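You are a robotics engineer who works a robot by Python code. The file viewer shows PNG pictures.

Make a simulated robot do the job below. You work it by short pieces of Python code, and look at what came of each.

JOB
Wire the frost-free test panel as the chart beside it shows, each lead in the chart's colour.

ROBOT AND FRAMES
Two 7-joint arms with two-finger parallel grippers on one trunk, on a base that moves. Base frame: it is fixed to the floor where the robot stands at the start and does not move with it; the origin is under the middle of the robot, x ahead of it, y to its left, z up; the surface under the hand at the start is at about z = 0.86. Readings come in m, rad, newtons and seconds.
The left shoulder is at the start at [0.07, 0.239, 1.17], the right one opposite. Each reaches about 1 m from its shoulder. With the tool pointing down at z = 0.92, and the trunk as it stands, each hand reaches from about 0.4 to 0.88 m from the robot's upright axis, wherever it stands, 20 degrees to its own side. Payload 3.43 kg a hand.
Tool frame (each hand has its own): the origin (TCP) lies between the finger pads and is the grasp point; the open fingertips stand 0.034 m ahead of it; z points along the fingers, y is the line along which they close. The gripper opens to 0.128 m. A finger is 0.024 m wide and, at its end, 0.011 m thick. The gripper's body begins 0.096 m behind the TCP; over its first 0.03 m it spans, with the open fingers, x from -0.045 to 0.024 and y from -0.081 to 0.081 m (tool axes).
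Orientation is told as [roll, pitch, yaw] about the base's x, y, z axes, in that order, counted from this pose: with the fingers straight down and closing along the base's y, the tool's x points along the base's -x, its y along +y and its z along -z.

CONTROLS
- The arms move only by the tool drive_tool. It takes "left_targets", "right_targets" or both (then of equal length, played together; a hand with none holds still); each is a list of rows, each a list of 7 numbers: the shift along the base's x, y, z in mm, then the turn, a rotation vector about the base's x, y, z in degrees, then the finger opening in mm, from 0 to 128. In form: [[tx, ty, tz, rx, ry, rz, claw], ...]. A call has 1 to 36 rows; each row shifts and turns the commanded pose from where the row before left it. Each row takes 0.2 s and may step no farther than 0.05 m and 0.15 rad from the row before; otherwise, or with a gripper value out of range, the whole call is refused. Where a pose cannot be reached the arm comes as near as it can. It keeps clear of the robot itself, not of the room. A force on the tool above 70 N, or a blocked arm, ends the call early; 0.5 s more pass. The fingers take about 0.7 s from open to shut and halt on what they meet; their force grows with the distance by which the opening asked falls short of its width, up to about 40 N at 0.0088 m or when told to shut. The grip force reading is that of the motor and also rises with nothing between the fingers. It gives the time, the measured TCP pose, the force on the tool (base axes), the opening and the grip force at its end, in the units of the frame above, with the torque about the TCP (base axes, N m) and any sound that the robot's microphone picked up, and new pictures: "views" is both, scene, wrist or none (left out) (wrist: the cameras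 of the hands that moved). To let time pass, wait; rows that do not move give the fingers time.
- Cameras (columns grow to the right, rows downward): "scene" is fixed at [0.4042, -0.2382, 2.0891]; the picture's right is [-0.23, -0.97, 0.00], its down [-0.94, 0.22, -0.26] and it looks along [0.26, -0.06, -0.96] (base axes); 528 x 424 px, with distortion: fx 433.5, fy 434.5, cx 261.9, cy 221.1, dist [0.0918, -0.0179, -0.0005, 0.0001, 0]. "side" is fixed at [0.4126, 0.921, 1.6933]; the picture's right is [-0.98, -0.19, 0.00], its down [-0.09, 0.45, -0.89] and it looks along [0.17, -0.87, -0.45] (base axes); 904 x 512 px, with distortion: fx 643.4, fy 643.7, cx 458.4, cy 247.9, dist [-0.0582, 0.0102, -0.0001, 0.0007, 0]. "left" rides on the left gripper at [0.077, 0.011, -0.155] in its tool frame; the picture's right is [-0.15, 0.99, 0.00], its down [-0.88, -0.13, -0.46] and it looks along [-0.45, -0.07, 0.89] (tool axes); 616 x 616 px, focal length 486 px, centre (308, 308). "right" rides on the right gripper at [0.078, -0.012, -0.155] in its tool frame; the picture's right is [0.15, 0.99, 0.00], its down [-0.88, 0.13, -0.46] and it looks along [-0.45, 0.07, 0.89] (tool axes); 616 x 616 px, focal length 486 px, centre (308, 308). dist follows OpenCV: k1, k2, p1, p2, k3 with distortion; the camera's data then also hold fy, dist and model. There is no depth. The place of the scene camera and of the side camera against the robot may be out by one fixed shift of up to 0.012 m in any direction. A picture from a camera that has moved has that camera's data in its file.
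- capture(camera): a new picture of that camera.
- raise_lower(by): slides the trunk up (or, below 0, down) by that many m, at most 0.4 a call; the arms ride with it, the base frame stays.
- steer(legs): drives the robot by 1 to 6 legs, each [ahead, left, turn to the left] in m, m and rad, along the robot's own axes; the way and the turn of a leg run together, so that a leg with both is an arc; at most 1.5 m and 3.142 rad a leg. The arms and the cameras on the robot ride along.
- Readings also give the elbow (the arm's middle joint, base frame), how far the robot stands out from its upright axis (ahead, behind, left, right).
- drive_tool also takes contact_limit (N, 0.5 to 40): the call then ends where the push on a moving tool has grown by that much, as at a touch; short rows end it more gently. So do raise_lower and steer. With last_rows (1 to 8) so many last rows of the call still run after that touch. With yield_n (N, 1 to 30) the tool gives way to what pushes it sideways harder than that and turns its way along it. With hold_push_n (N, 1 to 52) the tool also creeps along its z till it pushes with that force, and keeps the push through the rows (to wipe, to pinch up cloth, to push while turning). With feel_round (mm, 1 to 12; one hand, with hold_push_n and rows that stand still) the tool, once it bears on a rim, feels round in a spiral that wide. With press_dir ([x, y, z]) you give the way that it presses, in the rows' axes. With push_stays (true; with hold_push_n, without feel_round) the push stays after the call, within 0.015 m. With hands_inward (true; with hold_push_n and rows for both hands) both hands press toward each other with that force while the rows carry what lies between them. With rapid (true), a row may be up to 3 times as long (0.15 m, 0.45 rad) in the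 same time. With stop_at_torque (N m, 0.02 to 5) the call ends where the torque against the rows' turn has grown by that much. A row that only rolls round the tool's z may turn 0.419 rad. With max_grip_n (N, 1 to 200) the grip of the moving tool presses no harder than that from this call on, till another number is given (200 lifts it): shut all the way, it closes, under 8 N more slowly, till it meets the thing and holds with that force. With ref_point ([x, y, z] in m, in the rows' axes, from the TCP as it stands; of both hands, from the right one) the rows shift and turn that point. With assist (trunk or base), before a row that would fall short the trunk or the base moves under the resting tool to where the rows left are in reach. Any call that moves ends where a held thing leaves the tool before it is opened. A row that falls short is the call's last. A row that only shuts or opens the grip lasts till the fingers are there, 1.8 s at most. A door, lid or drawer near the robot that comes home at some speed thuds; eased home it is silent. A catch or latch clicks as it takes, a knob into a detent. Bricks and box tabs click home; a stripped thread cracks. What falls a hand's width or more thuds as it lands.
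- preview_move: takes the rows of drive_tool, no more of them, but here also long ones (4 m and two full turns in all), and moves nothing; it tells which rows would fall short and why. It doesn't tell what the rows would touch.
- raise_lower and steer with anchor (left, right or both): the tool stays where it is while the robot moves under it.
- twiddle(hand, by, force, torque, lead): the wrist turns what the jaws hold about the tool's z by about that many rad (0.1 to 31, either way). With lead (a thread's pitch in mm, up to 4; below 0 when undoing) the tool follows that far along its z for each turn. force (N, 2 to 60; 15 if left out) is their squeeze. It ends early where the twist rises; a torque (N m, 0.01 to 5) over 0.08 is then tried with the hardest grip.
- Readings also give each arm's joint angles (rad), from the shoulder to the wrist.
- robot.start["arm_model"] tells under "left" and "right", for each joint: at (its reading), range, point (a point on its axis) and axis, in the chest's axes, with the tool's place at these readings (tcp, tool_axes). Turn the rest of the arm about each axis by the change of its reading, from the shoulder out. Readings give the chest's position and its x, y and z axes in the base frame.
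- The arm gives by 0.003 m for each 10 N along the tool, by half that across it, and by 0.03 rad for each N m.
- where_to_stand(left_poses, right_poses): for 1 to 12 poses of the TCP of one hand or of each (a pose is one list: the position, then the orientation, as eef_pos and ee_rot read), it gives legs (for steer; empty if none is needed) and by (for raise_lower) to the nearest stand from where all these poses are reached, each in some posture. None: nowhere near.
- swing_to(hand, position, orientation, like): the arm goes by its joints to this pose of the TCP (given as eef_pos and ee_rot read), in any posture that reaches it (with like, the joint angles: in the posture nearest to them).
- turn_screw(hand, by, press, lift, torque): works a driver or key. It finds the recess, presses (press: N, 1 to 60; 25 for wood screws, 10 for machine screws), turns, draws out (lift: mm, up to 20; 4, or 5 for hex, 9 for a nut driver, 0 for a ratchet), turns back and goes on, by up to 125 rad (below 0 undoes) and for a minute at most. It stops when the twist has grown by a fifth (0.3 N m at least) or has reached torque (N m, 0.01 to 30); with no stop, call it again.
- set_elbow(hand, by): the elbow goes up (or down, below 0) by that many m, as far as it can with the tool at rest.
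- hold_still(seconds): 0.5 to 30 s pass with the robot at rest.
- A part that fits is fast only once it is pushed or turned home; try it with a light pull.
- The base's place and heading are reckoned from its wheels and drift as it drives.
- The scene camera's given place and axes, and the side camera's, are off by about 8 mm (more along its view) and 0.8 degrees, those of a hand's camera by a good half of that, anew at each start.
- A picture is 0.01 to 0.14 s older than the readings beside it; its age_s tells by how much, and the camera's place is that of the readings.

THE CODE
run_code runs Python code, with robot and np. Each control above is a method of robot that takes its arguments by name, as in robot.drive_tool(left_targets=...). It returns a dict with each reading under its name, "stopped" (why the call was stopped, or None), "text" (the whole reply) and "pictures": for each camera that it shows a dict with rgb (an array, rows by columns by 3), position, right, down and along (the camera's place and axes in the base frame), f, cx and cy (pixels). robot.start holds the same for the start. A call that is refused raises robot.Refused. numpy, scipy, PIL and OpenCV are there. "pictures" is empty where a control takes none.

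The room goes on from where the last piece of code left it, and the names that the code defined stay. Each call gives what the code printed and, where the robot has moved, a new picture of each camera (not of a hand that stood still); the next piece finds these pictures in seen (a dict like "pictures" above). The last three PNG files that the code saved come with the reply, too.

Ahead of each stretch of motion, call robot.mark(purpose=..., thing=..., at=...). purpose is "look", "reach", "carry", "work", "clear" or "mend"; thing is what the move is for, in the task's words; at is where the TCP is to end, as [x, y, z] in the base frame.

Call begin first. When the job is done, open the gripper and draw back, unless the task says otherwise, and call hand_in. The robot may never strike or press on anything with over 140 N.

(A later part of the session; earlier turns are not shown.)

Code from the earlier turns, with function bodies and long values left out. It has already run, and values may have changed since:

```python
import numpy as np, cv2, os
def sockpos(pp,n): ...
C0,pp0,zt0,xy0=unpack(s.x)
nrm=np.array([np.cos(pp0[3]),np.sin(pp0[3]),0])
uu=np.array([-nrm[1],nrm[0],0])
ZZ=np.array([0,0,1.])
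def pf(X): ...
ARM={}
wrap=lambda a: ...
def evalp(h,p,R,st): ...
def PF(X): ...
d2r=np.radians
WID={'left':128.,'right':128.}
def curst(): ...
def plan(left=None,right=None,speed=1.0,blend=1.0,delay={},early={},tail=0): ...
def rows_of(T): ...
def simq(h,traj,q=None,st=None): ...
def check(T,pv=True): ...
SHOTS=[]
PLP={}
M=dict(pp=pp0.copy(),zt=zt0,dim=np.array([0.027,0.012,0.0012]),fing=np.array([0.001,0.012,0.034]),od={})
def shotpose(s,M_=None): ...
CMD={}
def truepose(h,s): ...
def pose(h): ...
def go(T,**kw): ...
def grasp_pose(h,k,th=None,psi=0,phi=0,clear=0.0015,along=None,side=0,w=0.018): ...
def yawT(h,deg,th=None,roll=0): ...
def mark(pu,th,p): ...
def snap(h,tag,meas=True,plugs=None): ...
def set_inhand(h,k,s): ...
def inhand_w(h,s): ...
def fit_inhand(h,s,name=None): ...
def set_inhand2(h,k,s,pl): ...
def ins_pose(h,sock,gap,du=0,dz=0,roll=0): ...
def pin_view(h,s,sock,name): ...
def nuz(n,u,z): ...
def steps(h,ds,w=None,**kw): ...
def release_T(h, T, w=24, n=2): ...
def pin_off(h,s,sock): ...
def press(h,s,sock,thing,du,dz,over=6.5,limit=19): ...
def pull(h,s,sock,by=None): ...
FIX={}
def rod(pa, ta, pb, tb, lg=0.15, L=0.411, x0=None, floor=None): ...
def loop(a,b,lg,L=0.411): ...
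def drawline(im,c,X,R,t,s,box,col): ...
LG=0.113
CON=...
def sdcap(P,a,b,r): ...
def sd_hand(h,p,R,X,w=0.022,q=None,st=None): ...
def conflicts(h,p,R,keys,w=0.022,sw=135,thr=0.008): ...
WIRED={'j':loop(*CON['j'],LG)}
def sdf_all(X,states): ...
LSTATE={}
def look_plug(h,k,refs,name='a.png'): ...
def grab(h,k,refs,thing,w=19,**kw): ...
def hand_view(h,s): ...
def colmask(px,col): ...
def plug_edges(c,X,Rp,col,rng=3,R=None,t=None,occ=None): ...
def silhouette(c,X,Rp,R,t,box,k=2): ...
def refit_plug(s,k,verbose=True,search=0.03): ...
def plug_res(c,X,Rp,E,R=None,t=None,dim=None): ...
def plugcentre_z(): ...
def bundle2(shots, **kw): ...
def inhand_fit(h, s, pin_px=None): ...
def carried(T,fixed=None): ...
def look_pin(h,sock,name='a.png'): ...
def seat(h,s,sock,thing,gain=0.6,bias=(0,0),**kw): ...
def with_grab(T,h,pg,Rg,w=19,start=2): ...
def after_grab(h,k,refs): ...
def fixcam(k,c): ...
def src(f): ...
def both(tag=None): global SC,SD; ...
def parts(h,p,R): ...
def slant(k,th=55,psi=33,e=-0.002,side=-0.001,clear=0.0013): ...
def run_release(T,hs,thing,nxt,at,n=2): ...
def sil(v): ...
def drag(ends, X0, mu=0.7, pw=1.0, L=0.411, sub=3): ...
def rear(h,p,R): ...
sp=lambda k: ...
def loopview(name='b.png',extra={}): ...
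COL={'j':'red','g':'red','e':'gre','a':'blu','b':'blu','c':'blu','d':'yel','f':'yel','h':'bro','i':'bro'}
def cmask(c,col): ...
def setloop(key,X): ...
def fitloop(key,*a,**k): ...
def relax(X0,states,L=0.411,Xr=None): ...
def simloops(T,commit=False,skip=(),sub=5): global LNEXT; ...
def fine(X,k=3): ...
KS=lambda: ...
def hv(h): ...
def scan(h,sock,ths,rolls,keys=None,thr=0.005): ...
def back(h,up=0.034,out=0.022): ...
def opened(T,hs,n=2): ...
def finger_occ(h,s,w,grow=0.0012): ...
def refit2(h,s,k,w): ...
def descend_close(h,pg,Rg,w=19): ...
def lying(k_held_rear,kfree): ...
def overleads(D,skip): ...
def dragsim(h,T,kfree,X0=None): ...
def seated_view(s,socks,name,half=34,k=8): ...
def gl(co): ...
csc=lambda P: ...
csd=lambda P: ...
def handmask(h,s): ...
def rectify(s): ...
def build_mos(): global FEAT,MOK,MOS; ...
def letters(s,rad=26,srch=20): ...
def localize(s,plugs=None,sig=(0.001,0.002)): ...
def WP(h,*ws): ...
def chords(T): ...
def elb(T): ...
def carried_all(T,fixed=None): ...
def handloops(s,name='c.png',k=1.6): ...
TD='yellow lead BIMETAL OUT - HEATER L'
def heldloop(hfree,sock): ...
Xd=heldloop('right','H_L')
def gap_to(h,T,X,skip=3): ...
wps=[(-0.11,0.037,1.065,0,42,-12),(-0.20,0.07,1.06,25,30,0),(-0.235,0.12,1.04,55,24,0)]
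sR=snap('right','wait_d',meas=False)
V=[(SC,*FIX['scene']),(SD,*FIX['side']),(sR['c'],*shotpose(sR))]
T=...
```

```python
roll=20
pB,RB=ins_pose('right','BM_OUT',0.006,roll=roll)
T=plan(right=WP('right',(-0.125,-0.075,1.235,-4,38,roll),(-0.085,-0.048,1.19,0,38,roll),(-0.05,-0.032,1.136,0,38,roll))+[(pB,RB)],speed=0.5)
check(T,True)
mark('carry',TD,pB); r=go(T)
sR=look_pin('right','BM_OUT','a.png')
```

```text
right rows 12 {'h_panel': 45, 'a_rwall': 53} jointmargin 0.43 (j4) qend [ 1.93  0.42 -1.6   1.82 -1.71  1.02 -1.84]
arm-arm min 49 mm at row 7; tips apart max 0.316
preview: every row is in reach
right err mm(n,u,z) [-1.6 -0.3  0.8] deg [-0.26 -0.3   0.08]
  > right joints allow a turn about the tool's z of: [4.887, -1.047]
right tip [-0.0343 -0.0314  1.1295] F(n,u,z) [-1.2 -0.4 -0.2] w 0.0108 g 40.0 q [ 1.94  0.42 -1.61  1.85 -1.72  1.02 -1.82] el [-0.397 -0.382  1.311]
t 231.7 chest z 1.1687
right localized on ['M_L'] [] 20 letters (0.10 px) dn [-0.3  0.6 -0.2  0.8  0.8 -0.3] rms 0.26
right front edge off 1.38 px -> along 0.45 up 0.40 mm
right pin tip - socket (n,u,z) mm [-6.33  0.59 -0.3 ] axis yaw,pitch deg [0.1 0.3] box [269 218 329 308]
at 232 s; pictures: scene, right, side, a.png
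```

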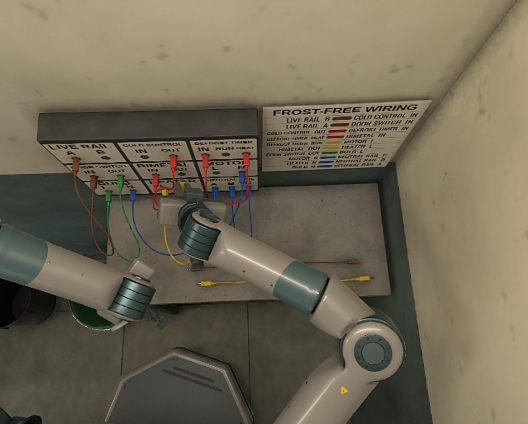

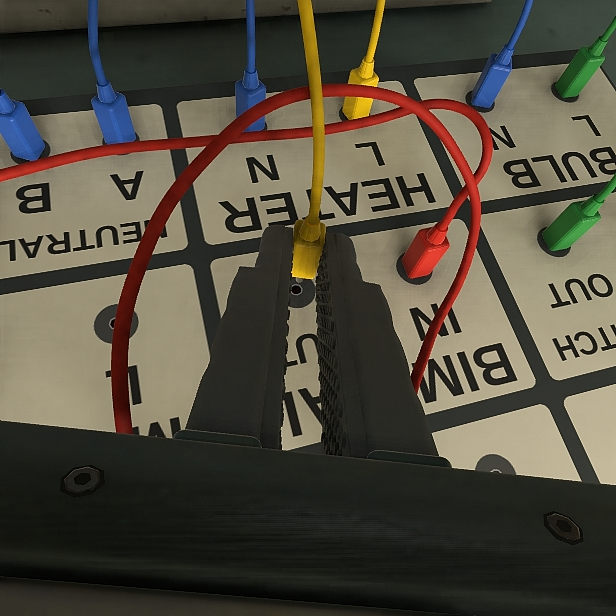

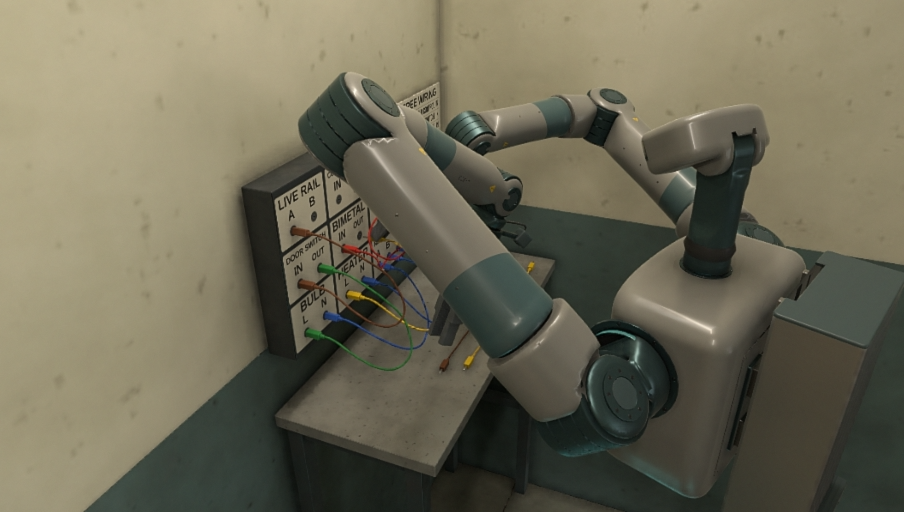

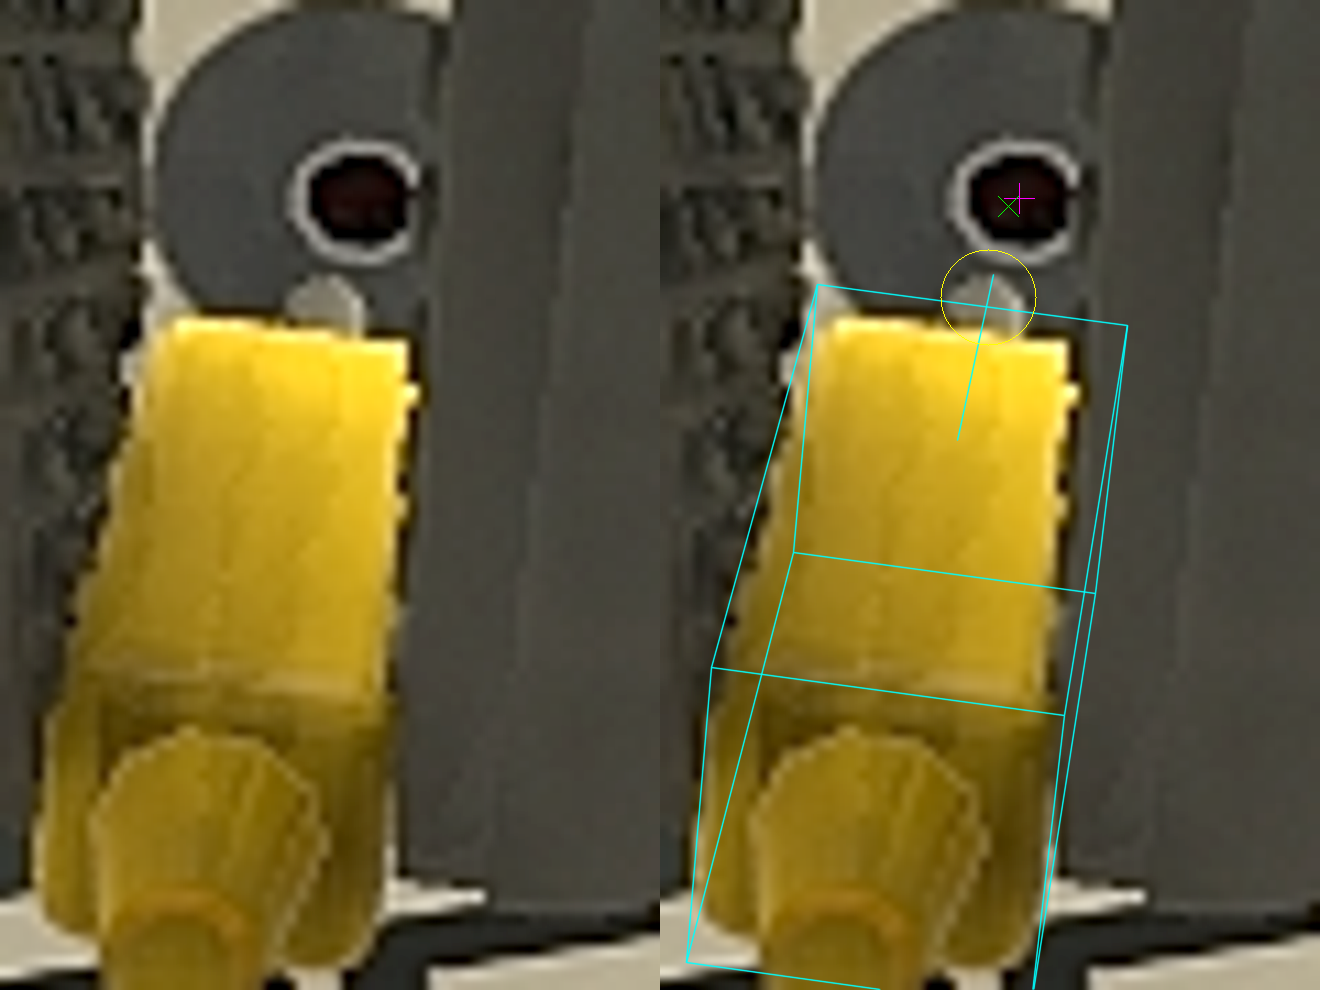

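```python
s3=seat('right',sR,'BM_OUT',TD,gain=0.7,bias=(0.3,0.2))
both()
```

```text
right err mm(n,u,z) [-5.2 -0.3  2. ] deg [0.01 0.77 0.03]
  > right joints allow a turn about the tool's z of: [5.411, -1.047]
  > heard: snap
right tip [-0.0083 -0.031   1.1294] F(n,u,z) [-12.5  -2.7  -0.4] w 0.0108 g 39.8 q [ 1.92  0.39 -1.6   1.75 -1.68  1.03 -1.89] el [-0.384 -0.368  1.31 ]
t 234.2 chest z 1.1681
right localized on ['M_L', 'CC_IN'] [] 19 letters (0.09 px) dn [0.5 1.3 0.8 0.5 0.7 0.2] rms 0.33
depth [14.56 -0.16  0.32]
right err mm(n,u,z) [ 2.9 -0.2  0.8] deg [-0.26 -0.12 -0.39]
  > right joints allow a turn about the tool's z of: [5.411, -1.047]
right tip [-0.0164 -0.031   1.1294] F(n,u,z) [ 2.9 -2.4  0.8] w 0.0108 g 40.1 q [ 1.93  0.4  -1.6   1.78 -1.71  1.02 -1.86] el [-0.39  -0.372  1.309]
t 235.1 chest z 1.1692
right localized on ['M_L', 'CC_IN'] [] 21 letters (0.09 px) dn [-0.3  0.1 -0.3 -0.8  0.   0.8] rms 0.25
depth after pull [14.54 -0.18  0.45]
at 235 s; pictures: scene, right, side
```

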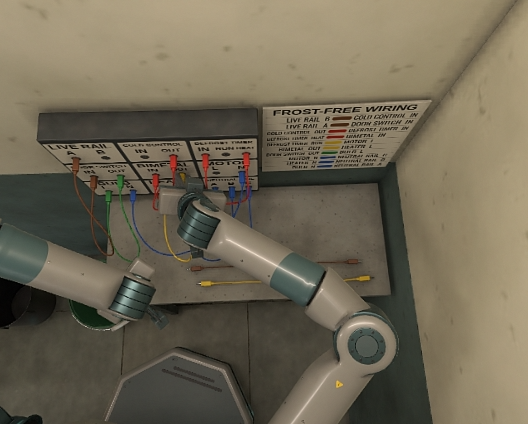

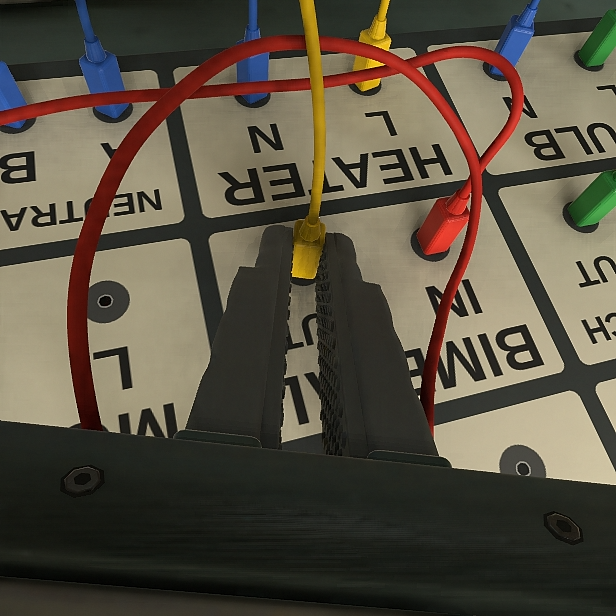

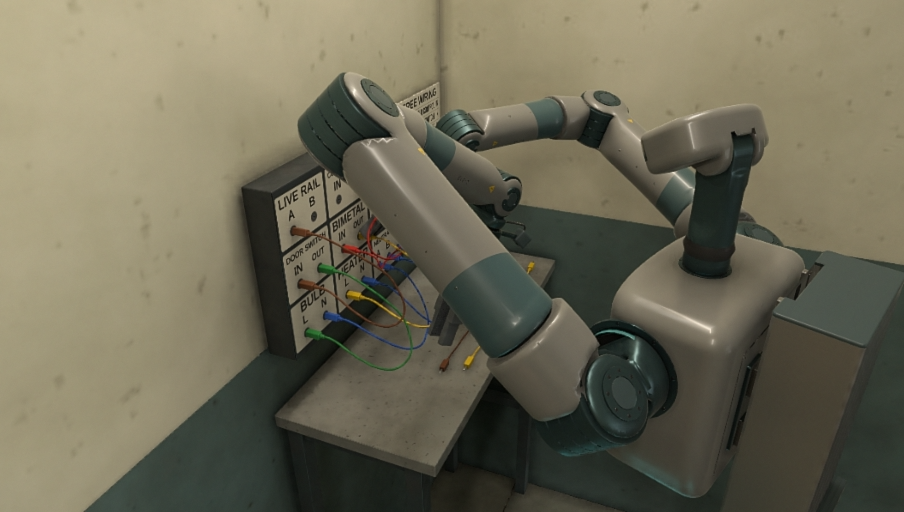

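```python
print(CON['d'],CON['f'],CON['i'],COL)
setloop('d',loop(*CON['d'],LG)); LSTATE.clear()
V=[(SC,*FIX['scene']),(SD,*FIX['side']),(s3['c'],*shotpose(s3))]
fitloop('d',V,[],0.02); fitloop('j',V,[],0.02)
loopview('b.png'); handloops(s3)
for k in 'djg': print(k,np.round(PF(WIRED[k])[::2],3).tolist())
print({k:np.round(pf(np.r_[v[:2],0])[:2],4) for k,v in PLP.items()}, {k:round(np.degrees(wrap(v[2]-pp0[3]-(np.pi/2 if k[-1]=='L' else -np.pi/2))),1) for k,v in PLP.items()})
```

```text
('H_L', 'BM_OUT') ('M_L', 'DT_RUN') ('LR_B', 'CC_IN') {'j': 'red', 'g': 'red', 'e': 'gre', 'a': 'blu', 'b': 'blu', 'c': 'blu', 'd': 'yel', 'f': 'yel', 'h': 'bro', 'i': 'bro'}
d moved up to 14 mm; out to n -0.185, low z 0.980, u -0.039..0.030
j moved up to 46 mm; out to n -0.125, low z 1.126, u -0.098..0.030
d [[-0.028, 0.03, 1.026], [-0.068, 0.029, 1.018], [-0.104, 0.03, 0.998], [-0.141, 0.023, 0.982], [-0.175, 0.001, 0.986], [-0.185, -0.024, 1.016], [-0.17, -0.037, 1.051], [-0.14, -0.038, 1.08], [-0.105, -0.033, 1.101], [-0.068, -0.029, 1.118], [-0.028, -0.03, 1.126]]
j [[-0.028, -0.03, 1.226], [-0.06, -0.025, 1.205], [-0.048, -0.004, 1.172], [-0.05, 0.021, 1.141], [-0.085, 0.025, 1.126], [-0.108, -0.007, 1.134], [-0.122, -0.044, 1.144], [-0.123, -0.079, 1.164], [-0.099, -0.096, 1.193], [-0.068, -0.097, 1.218], [-0.028, -0.098, 1.226]]
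g [[-0.028, 0.03, 1.126], [-0.067, 0.033, 1.124], [-0.082, 0.024, 1.096], [-0.067, -0.014, 1.094], [-0.065, -0.055, 1.092], [-0.066, -0.096, 1.092], [-0.068, -0.136, 1.101], [-0.074, -0.168, 1.126], [-0.057, -0.187, 1.156], [-0.053, -0.186, 1.196], [-0.028, -0.183, 1.226]]
{'brown1_L': array([-0.1773, -0.0262]), 'brown1_R': array([-0.1753, -0.4678]), 'yel1_L': array([-0.2204, -0.0537]), 'yel1_R': array([-0.2226, -0.495 ])} {'brown1_L': np.float64(3.2), 'brown1_R': np.float64(-0.1), 'yel1_L': np.float64(0.0), 'yel1_R': np.float64(1.7)}
at 235 s; pictures: b.png, c.png
```

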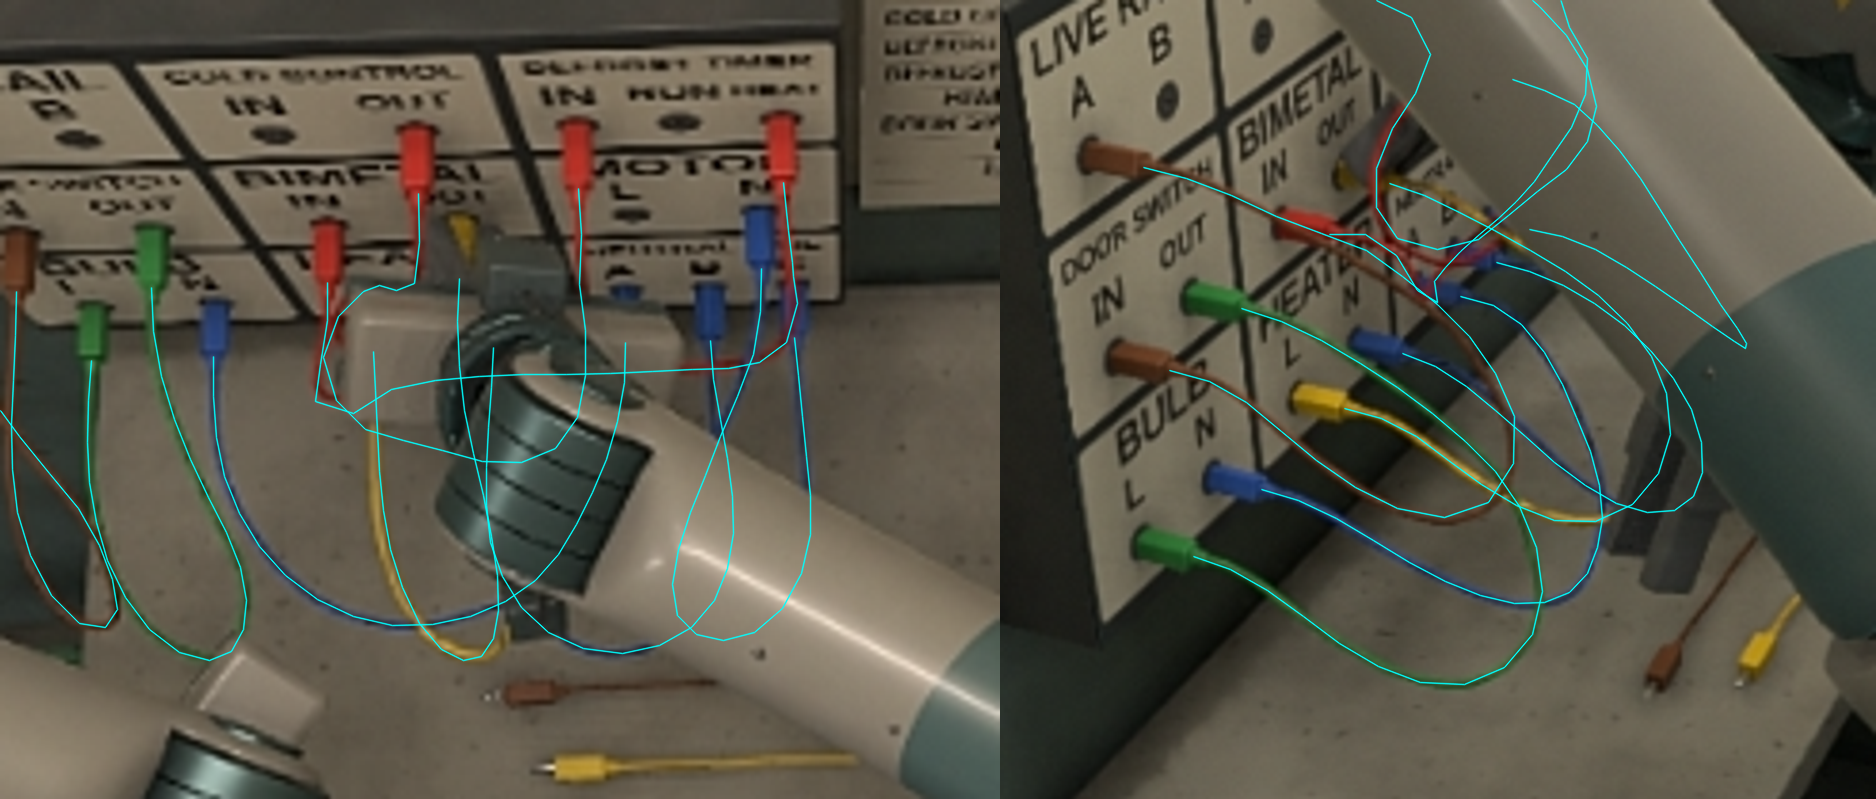

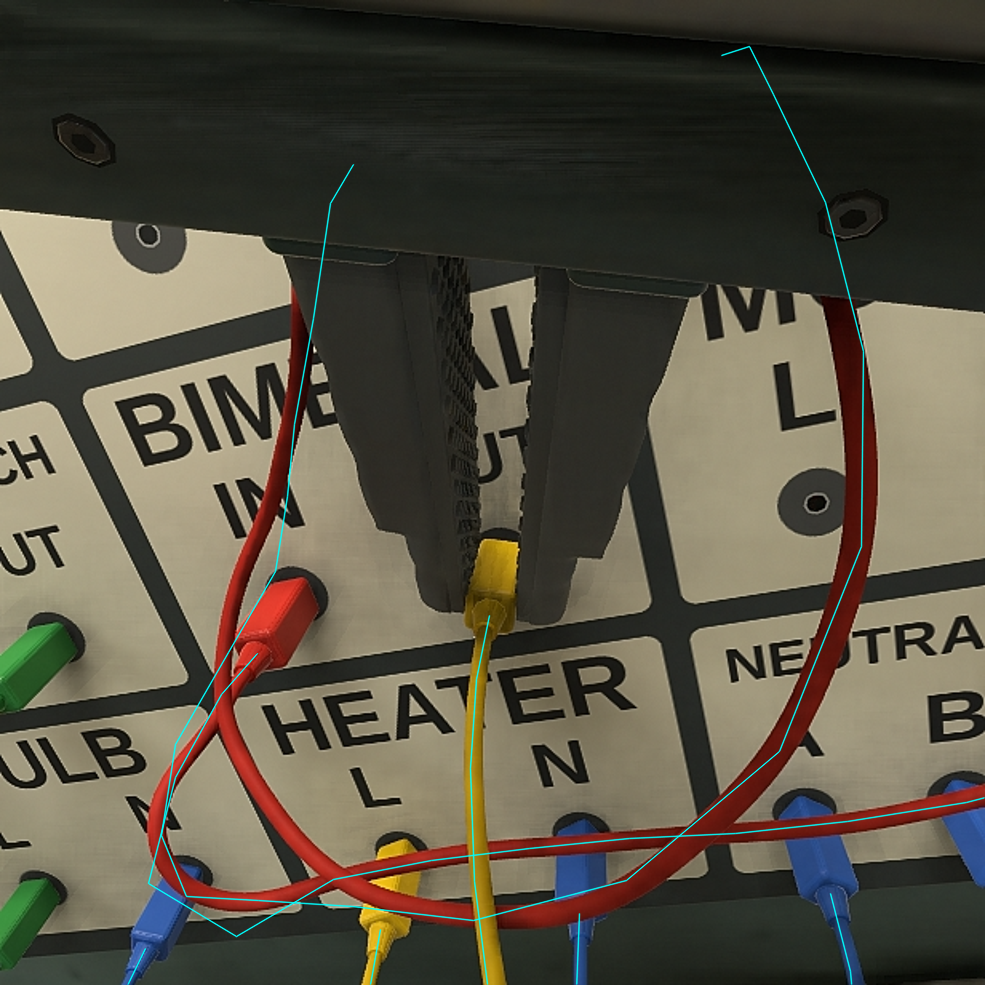

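```python
hj=[(985.6-x,985.6-y) for x,y in [(295,290),(292,420),(262,520),(232,600),(222,690),(255,790),(330,880),(420,913),(520,918),(600,900),(690,840),(770,760),(830,640),(866,500),(860,380),(838,300)]]
hj=np.array(hj)/1.6
try:
    fitloop('j',[],[(s3['c'],*shotpose(s3),hj),(SD,*FIX['side'],csd([(1398,105),(1378,160),(1378,215),(1395,250),(1440,263),(1480,254)]))],0.01)
except Exception as e: print(e)
print(np.round(PF(WIRED['j'])[::2],3).tolist())
for h in ARM: scan(h,'M_L',[30,38,46],[0,15,25,35])
for h in ARM: scan(h,'DT_RUN',[25,32,38,46],[-15,0,15])
loopview('b.png')
```

```text
j moved up to 34 mm; out to n -0.110, low z 1.106, u -0.098..0.026
[[-0.028, -0.03, 1.226], [-0.061, -0.024, 1.208], [-0.048, -0.002, 1.177], [-0.049, 0.022, 1.143], [-0.069, 0.017, 1.112], [-0.089, -0.018, 1.107], [-0.105, -0.051, 1.124], [-0.11, -0.081, 1.152], [-0.094, -0.097, 1.185], [-0.067, -0.097, 1.216], [-0.028, -0.098, 1.226]]
M_L l 30 0 [0.51] j:fing-11
M_L l 30 15 [0.35] 
M_L l 30 25 [0.24] 
M_L l 30 35 [0.15] g:fing2
M_L l 38 0 [0.51] j:fing-11
M_L l 38 15 [0.36] 
M_L l 38 25 [0.28] 
M_L l 38 35 [0.18] 
M_L l 46 0 [0.49] j:fing-11
M_L l 46 15 [0.36] j:fing4
M_L l 46 25 [0.29] 
M_L l 46 35 [0.2] 
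M_L r 30 0 [0.75 0.2 ] j:fing-11
M_L r 30 15 [0.79 0.17] 
M_L r 30 25 [0.77 0.15] 
M_L r 30 35 [0.73 0.13] g:fing2
M_L r 38 0 [0.76 0.19] j:fing-11
M_L r 38 15 [0.76 0.15] 
M_L r 38 25 [0.76 0.13] 
M_L r 38 35 [0.77 0.12] 
M_L r 46 0 [0.63 0.17] j:fing-11
M_L r 46 15 [0.64 0.14] j:fing4
M_L r 46 25 [0.64 0.12] 
M_L r 46 35 [0.64 0.11] 
DT_RUN l 25 -15 [0.57] 
DT_RUN l 25 0 [0.39] 
DT_RUN l 25 15 [0.2] 
DT_RUN l 32 -15 [0.57] 
DT_RUN l 32 0 [0.41] 
DT_RUN l 32 15 [0.24] 
DT_RUN l 38 -15 [0.57] 
DT_RUN l 38 0 [0.42] 
DT_RUN l 38 15 [0.27] 
DT_RUN l 46 -15 [0.55] 
DT_RUN l 46 0 [0.42] 
DT_RUN l 46 15 [0.29] 
DT_RUN r 25 -15 [0.54 0.26] 
DT_RUN r 25 0 [0.54 0.23] 
DT_RUN r 25 15 [0.56 0.2 ] 
DT_RUN r 32 -15 [0.64 0.24] 
DT_RUN r 32 0 [0.65 0.21] 
DT_RUN r 32 15 [0.67 0.17] 
DT_RUN r 38 -15 [0.71 0.22] 
DT_RUN r 38 0 [0.74 0.19] 
DT_RUN r 38 15 [0.76 0.16] 
DT_RUN r 46 -15 [0.73 0.2 ] 
DT_RUN r 46 0 [0.77 0.17] 
DT_RUN r 46 15 [0.78 0.14]
at 235 s; pictures: b.png
```

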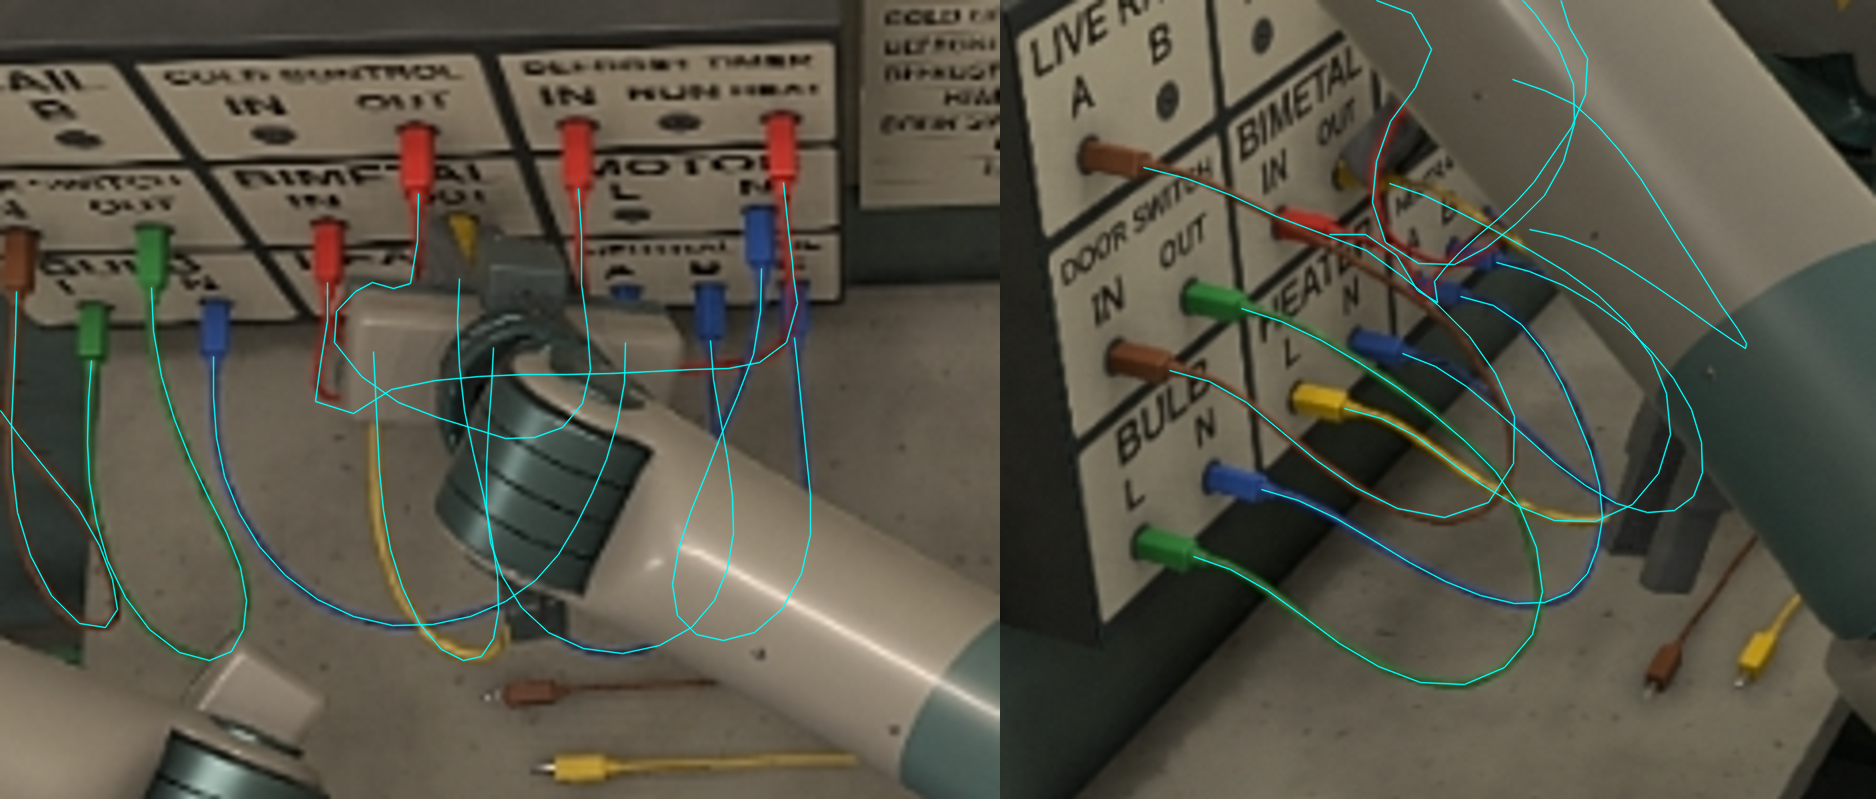

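```python
st=curst()
for th in (30,36,42):
    for psi in (-30,-15,0,15,30):
        pg,Rg=grasp_pose('left','yel1_L',th=d2r(th),psi=psi,clear=0.0012)
        print('L',th,psi,np.round(evalp('left',pg,Rg,st)[0],2),conflicts('left',pg,Rg,KS(),0.03,thr=0.025),'| hover',conflicts('left',pg+0.02*ZZ,Rg,KS(),0.03,thr=0.025), 'yaw',round(np.degrees(np.arctan2(Rg[:,2]@uu,Rg[:,2]@nrm))))
WID['right']=22
for th in (38,):
    for psi in (-30,-15,0,15,30):
        pg,Rg=grasp_pose('right','yel1_R',th=d2r(th),psi=psi,clear=0.0012)
        yw=round(np.degrees(np.arctan2(Rg[:,2]@uu,Rg[:,2]@nrm)))
        T=opened(plan(right=[back('right',0.034,0.022)]+WP('right',(-0.095,-0.06,1.22,0,38,20),(-0.19,-0.17,1.22,-25,34,10),(-0.22,-0.38,1.05,yw*0.8,34,0))+[(pg+0.02*ZZ,Rg,26)]),['right'])
        print('R',th,psi,'yaw',yw,np.round(evalp('right',pg,Rg,st),2),elb(T)); check(T,False)
```

```text
L 30 -30 0.36 j:arm9 b:fing-1 c:wrist-14 | hover j:arm12 b:fing3 c:body-20 yaw 120
L 30 -15 0.32 b:fing9 c:body-14 | hover b:fing10 c:body-21 yaw 105
L 30 0 0.29 b:body15 c:body-18 | hover b:fing20 c:body-18 yaw 90
L 30 15 0.29 c:body0 | hover c:body0 yaw 75
L 30 30 0.28 c:body17 | hover c:body13 yaw 60
L 36 -30 0.29 j:arm8 b:fing-4 c:body-16 | hover j:arm9 g:wrist23 b:fing0 c:body-22 yaw 120
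L 36 -15 0.25 b:body0 c:body-17 | hover b:fing9 c:body-22 yaw 105
L 36 0 0.22 b:body14 c:body-16 | hover b:fing20 c:body-18 yaw 90
L 36 15 0.21 c:body2 | hover c:body0 yaw 75
L 36 30 0.22 c:body22 | hover c:body18 yaw 60
L 42 -30 0.22 j:arm8 b:fing-7 c:body-16 | hover j:arm6 b:fing-2 c:body-21 yaw 120
L 42 -15 0.18 b:body-8 c:body-17 | hover b:body1 c:body-21 yaw 105
L 42 0 0.16 b:body14 c:body-13 | hover b:fing20 c:body-16 yaw 90
L 42 15 0.14 c:body7 | hover c:body2 yaw 75
L 42 30 0.15  | hover c:body23 yaw 60
R 38 -30 yaw -118 [0.34 0.1 ] [129, 129, 129, 124, 113, 101, 90, 83, 78, 75, 74, 74, 74, 73, 73, 72, 71, 70, 68, 63, 58, 55, 53, 54, 54]
right rows 24 {'h_panel': 27, 'h_table': 47, 'a_rwall': 53} jointmargin 0.24 (j6) qend [ 1.8   0.61 -2.17  1.51 -1.71  1.68 -0.58]
arm-arm min 56 mm at row 5; tips apart max 0.630
R 38 -15 yaw -103 [0.36 0.08] [129, 129, 129, 124, 113, 100, 89, 82, 77, 74, 70, 67, 65, 62, 59, 56, 53, 47, 42, 38, 36, 36, 36]
right rows 22 {'h_panel': 27, 'h_table': 47, 'a_rwall': 36} jointmargin 0.28 (j6) qend [ 1.82  0.69 -2.16  1.69 -1.87  1.63 -0.7 ]
arm-arm min 56 mm at row 5; tips apart max 0.630
R 38 0 yaw -88 [0.42 0.07] [129, 129, 129, 124, 113, 101, 90, 83, 78, 73, 67, 60, 53, 47, 41, 36, 29, 24, 20, 17, 16, 16]
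right rows 21 {'h_panel': 27, 'h_table': 47, 'a_rwall': 16} jointmargin 0.34 (j6) qend [ 1.83  0.78 -2.14  1.84 -2.02  1.57 -0.85]
arm-arm min 56 mm at row 5; tips apart max 0.630
R 38 15 yaw -73 [0.5  0.05] [129, 129, 129, 124, 113, 100, 89, 82, 77, 69, 58, 47, 37, 28, 20, 13, 6, 1, -1, -3, -3]
right rows 20 {'h_panel': 27, 'h_table': 47, 'a_rwall': -3} jointmargin 0.34 (j4) qend [ 1.82  0.88 -2.11  1.96 -2.17  1.49 -1.04]
arm-arm min 56 mm at row 5; tips apart max 0.630
R 38 30 yaw -58 [0.48 0.04] [129, 129, 129, 124, 113, 100, 89, 82, 77, 67, 52, 38, 25, 14, 5, -3, -10, -15, -18, -20, -20]
right rows 20 {'h_panel': 27, 'h_table': 47, 'a_rwall': -20} jointmargin 0.31 (j4) qend [ 1.8   1.   -2.08  2.05 -2.28  1.37 -1.28]
arm-arm min 56 mm at row 5; tips apart max 0.630
at 235 s; pictures: none, as the robot has not moved
```

```python
kwL=dict(th=d2r(34),psi=28,clear=0.0012); kwR=dict(th=d2r(38),psi=-23,clear=0.0012)
pgL,RgL=grasp_pose('left','yel1_L',**kwL); pgR,RgR=grasp_pose('right','yel1_R',**kwR)
WID['right']=22
T=opened(plan(right=[back('right',0.034,0.022)]+WP('right',(-0.095,-0.062,1.225,0,38,20),(-0.19,-0.18,1.24,-30,34,10),(-0.22,-0.39,1.06,-92,34,0))+[(pgR+0.02*ZZ,RgR,30)],
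              left=WP('left',(-0.245,0.03,0.95,60,30,0))+[(pgL+0.02*ZZ,RgL,32)],delay={'left':11}),ARM)
check(T,False); simloops(T); print(elb(T))
T2={'left':[(pgL,RgL,30)]*2,'right':[(pgR,RgR,30)]*2}; check(T2,False)
```

```text
left rows 23 {'h_table': 49} jointmargin 0.15 (j2) qend [ 1.95 -0.25 -2.16  1.62 -1.19  1.51 -0.08]
right rows 23 {'h_panel': 27, 'h_table': 47, 'a_rwall': 47} jointmargin 0.24 (j6) qend [ 1.82  0.64 -2.18  1.59 -1.78  1.65 -0.63]
arm-arm min 56 mm at row 5; tips apart max 0.442
 loop j min gap 6 mm, max push 0 mm, end [0. 0. 0.] 
 loop c min gap 14 mm, max push 0 mm, end [0. 0. 0.] 
[129, 129, 129, 124, 113, 101, 91, 86, 84, 82, 81, 78, 76, 74, 71, 69, 66, 63, 58, 52, 49, 47, 47, 47]
left rows 1 {'h_table': 29} jointmargin 0.12 (j2) qend [ 1.92 -0.26 -2.18  1.61 -1.21  1.49 -0.07]
right rows 1 {'h_table': 27, 'a_rwall': 56} jointmargin 0.29 (j3) qend [ 1.84  0.61 -2.27  1.58 -1.74  1.56 -0.61]
arm-arm min 89 mm at row 0; tips apart max 0.436
at 235 s; pictures: none, as the robot has not moved
```

```python
TF='yellow lead DEFROST TIMER RUN - MOTOR L'
print(robot.preview_move(**rows_of(T))['text'])
r=run_release(T,['right'],TD,('reach',TF),pgR)
both()
hL=snap('left','h_yel1_L',meas=False); hR=snap('right','h_yel1_R',meas=False)
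loopview('b.png')
```

```text
every row is in reach
right err mm(n,u,z) [ 0.7 -0.   0.5] deg [-0.11 -0.07 -0.12]
  > right joints allow a turn about the tool's z of: [5.411, -1.047]
right tip [-0.0154 -0.0313  1.1297] F(n,u,z) [-0.   0.2 -0.4] w 0.0215 g 0.0 q [ 1.93  0.4  -1.61  1.78 -1.72  1.02 -1.86] el [-0.39  -0.372  1.309]
t 236.3 chest z 1.1688
left err mm(n,u,z) [-0.9 -1.7  1.4] deg [-0.17 -0.17 -0.  ]
right err mm(n,u,z) [-0.6 -2.2  0.9] deg [ 0.33 -0.47  0.33]
  > left joints allow a turn about the tool's z of: [2.967, -2.094]
  > right joints allow a turn about the tool's z of: [3.665, -2.269]
left tip [-0.2204 -0.0543  0.8867] F(n,u,z) [ 0.4 -0.5  0. ] w 0.0312 g 0.1 q [ 1.92 -0.22 -2.11  1.63 -1.24  1.56 -0.04] el [-0.209  0.086  1.296]
right tip [-0.2226 -0.4949  0.8873] F(n,u,z) [-0.6 -0.6  0.8] w 0.0288 g 0.0 q [ 1.83  0.65 -2.17  1.61 -1.78  1.65 -0.63] el [-0.456 -0.458  1.241]
t 242.1 chest z 1.1695
at 242 s; pictures: scene, right, left, side, b.png
```

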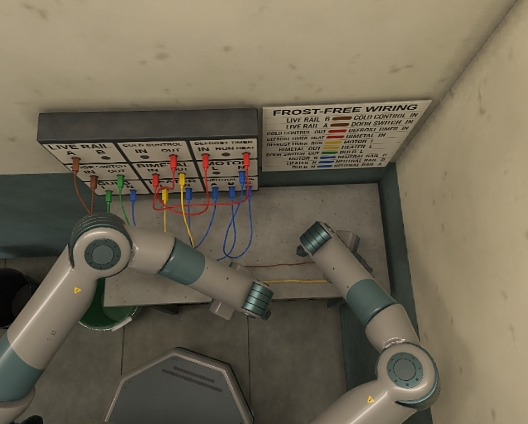

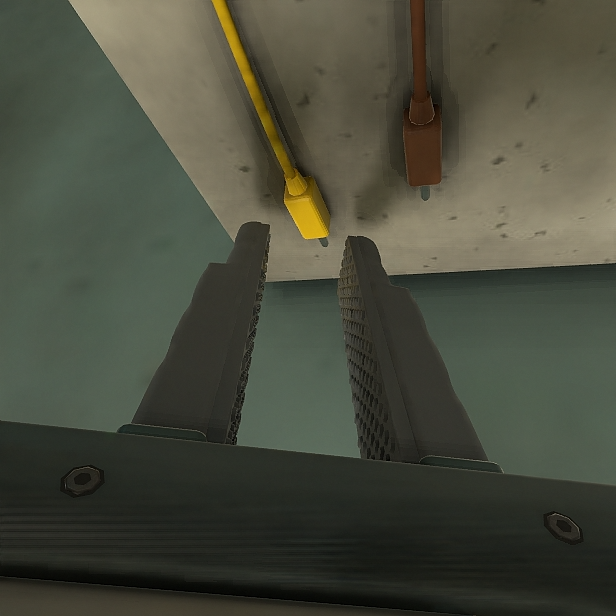

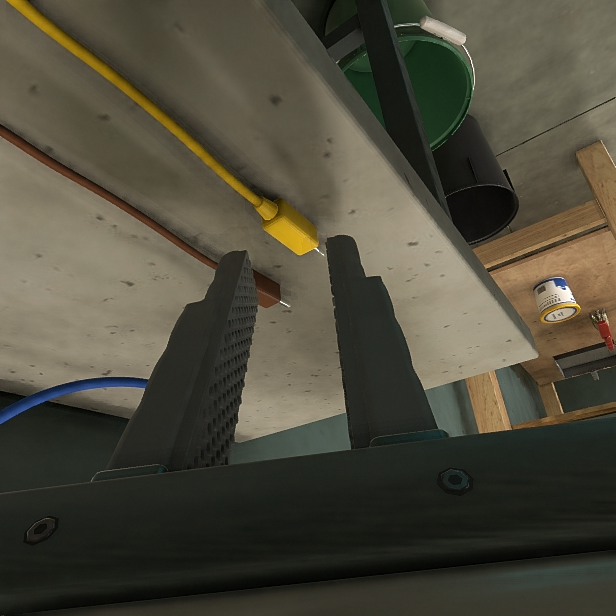

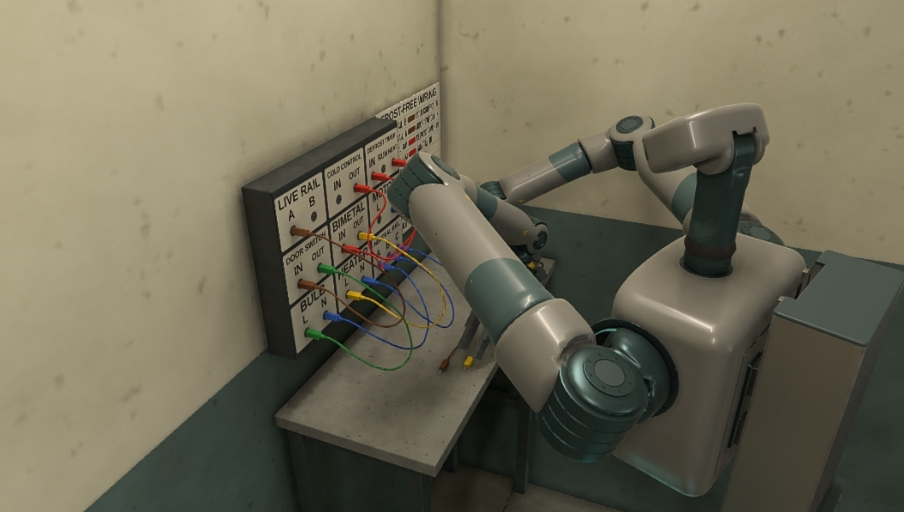

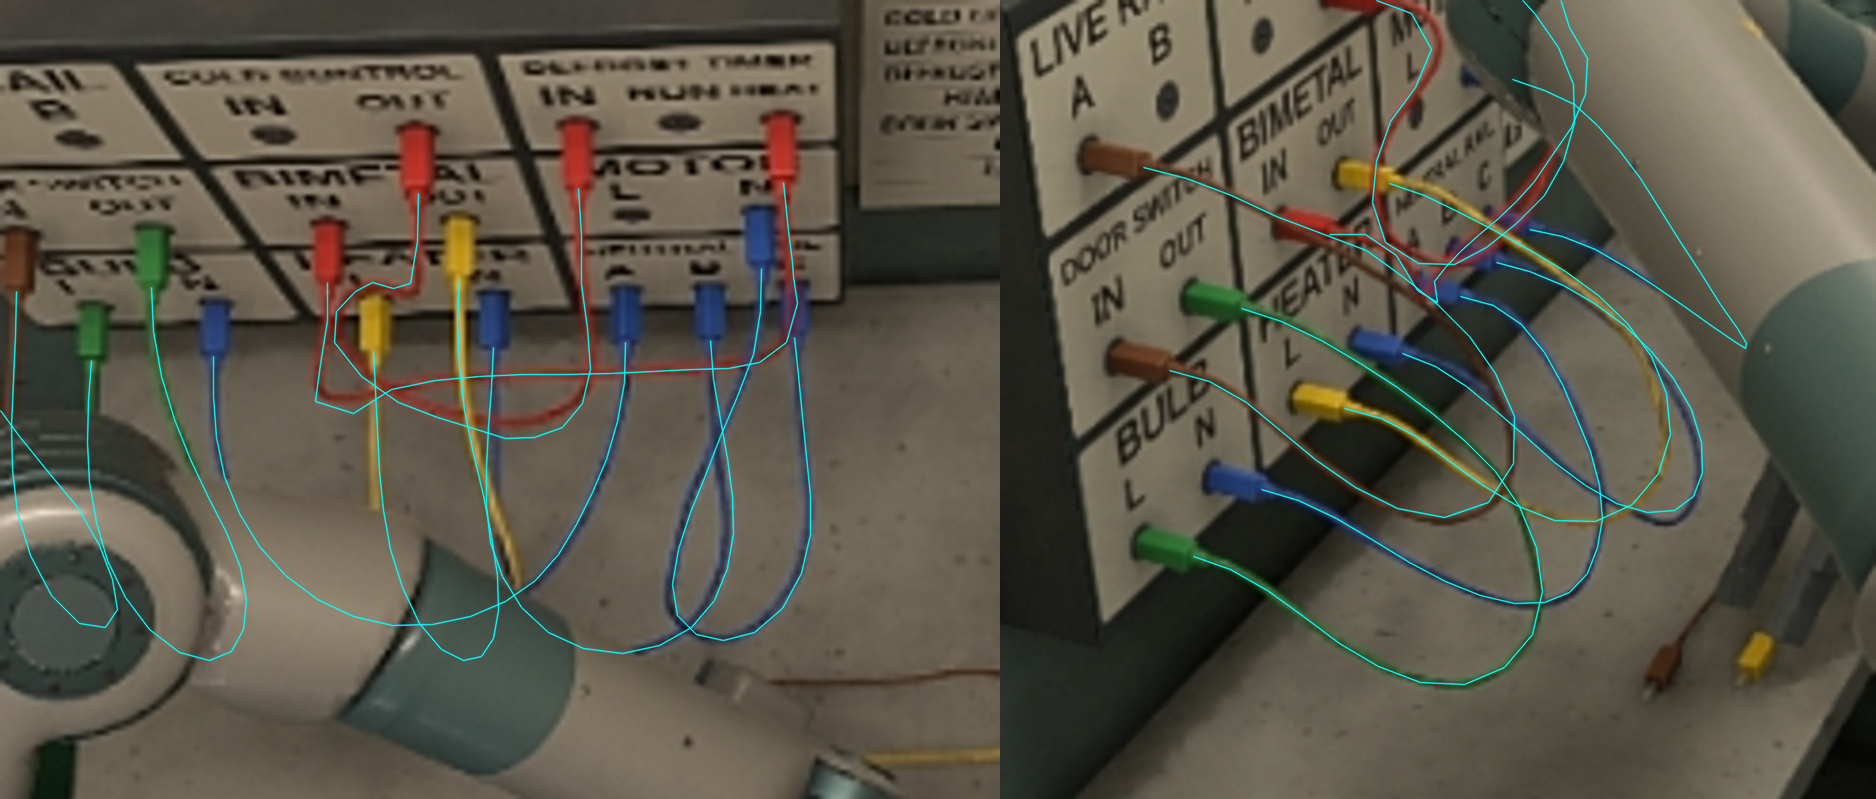

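```python
SHOTS[:]=[s for s in SHOTS if s is not hL and s is not hR]
hR=look_plug('right','yel1_R',['brown1_R','yel1_R'],'a.png')
hL=look_plug('left','yel1_L',['brown1_L','yel1_L'],'c.png')
V=[(SC,*FIX['scene']),(SD,*FIX['side'])]
fitloop('d',V,[],0.01); fitloop('j',V,[],0.008); fitloop('b',V,[],0.006); loopview('b.png')
```

```text
right localized on [] ['brown1_R', 'yel1_R'] 0 letters (0.00 px) dn [-1.  -2.3 -0.3  0.2 -0.8 -0.5] rms 0.50
yel1_R moved n,u mm [-0.  -0.2] yaw to table 2.7 pts 53 rms 0.48 at [-0.2227 -0.4952]
left localized on [] ['brown1_L', 'yel1_L'] 0 letters (0.00 px) dn [ 1.  -1.1 -0.1 -0.7 -0.2 -0.3] rms 0.34
yel1_L moved n,u mm [-0.   0.1] yaw to table -0.7 pts 54 rms 0.29 at [-0.2205 -0.0536]
d moved up to 4 mm; out to n -0.185, low z 0.981, u -0.044..0.030
j moved up to 10 mm; out to n -0.101, low z 1.102, u -0.098..0.024
b moved up to 4 mm; out to n -0.171, low z 0.935, u -0.144..-0.024
at 242 s; pictures: a.png, c.png, b.png
```

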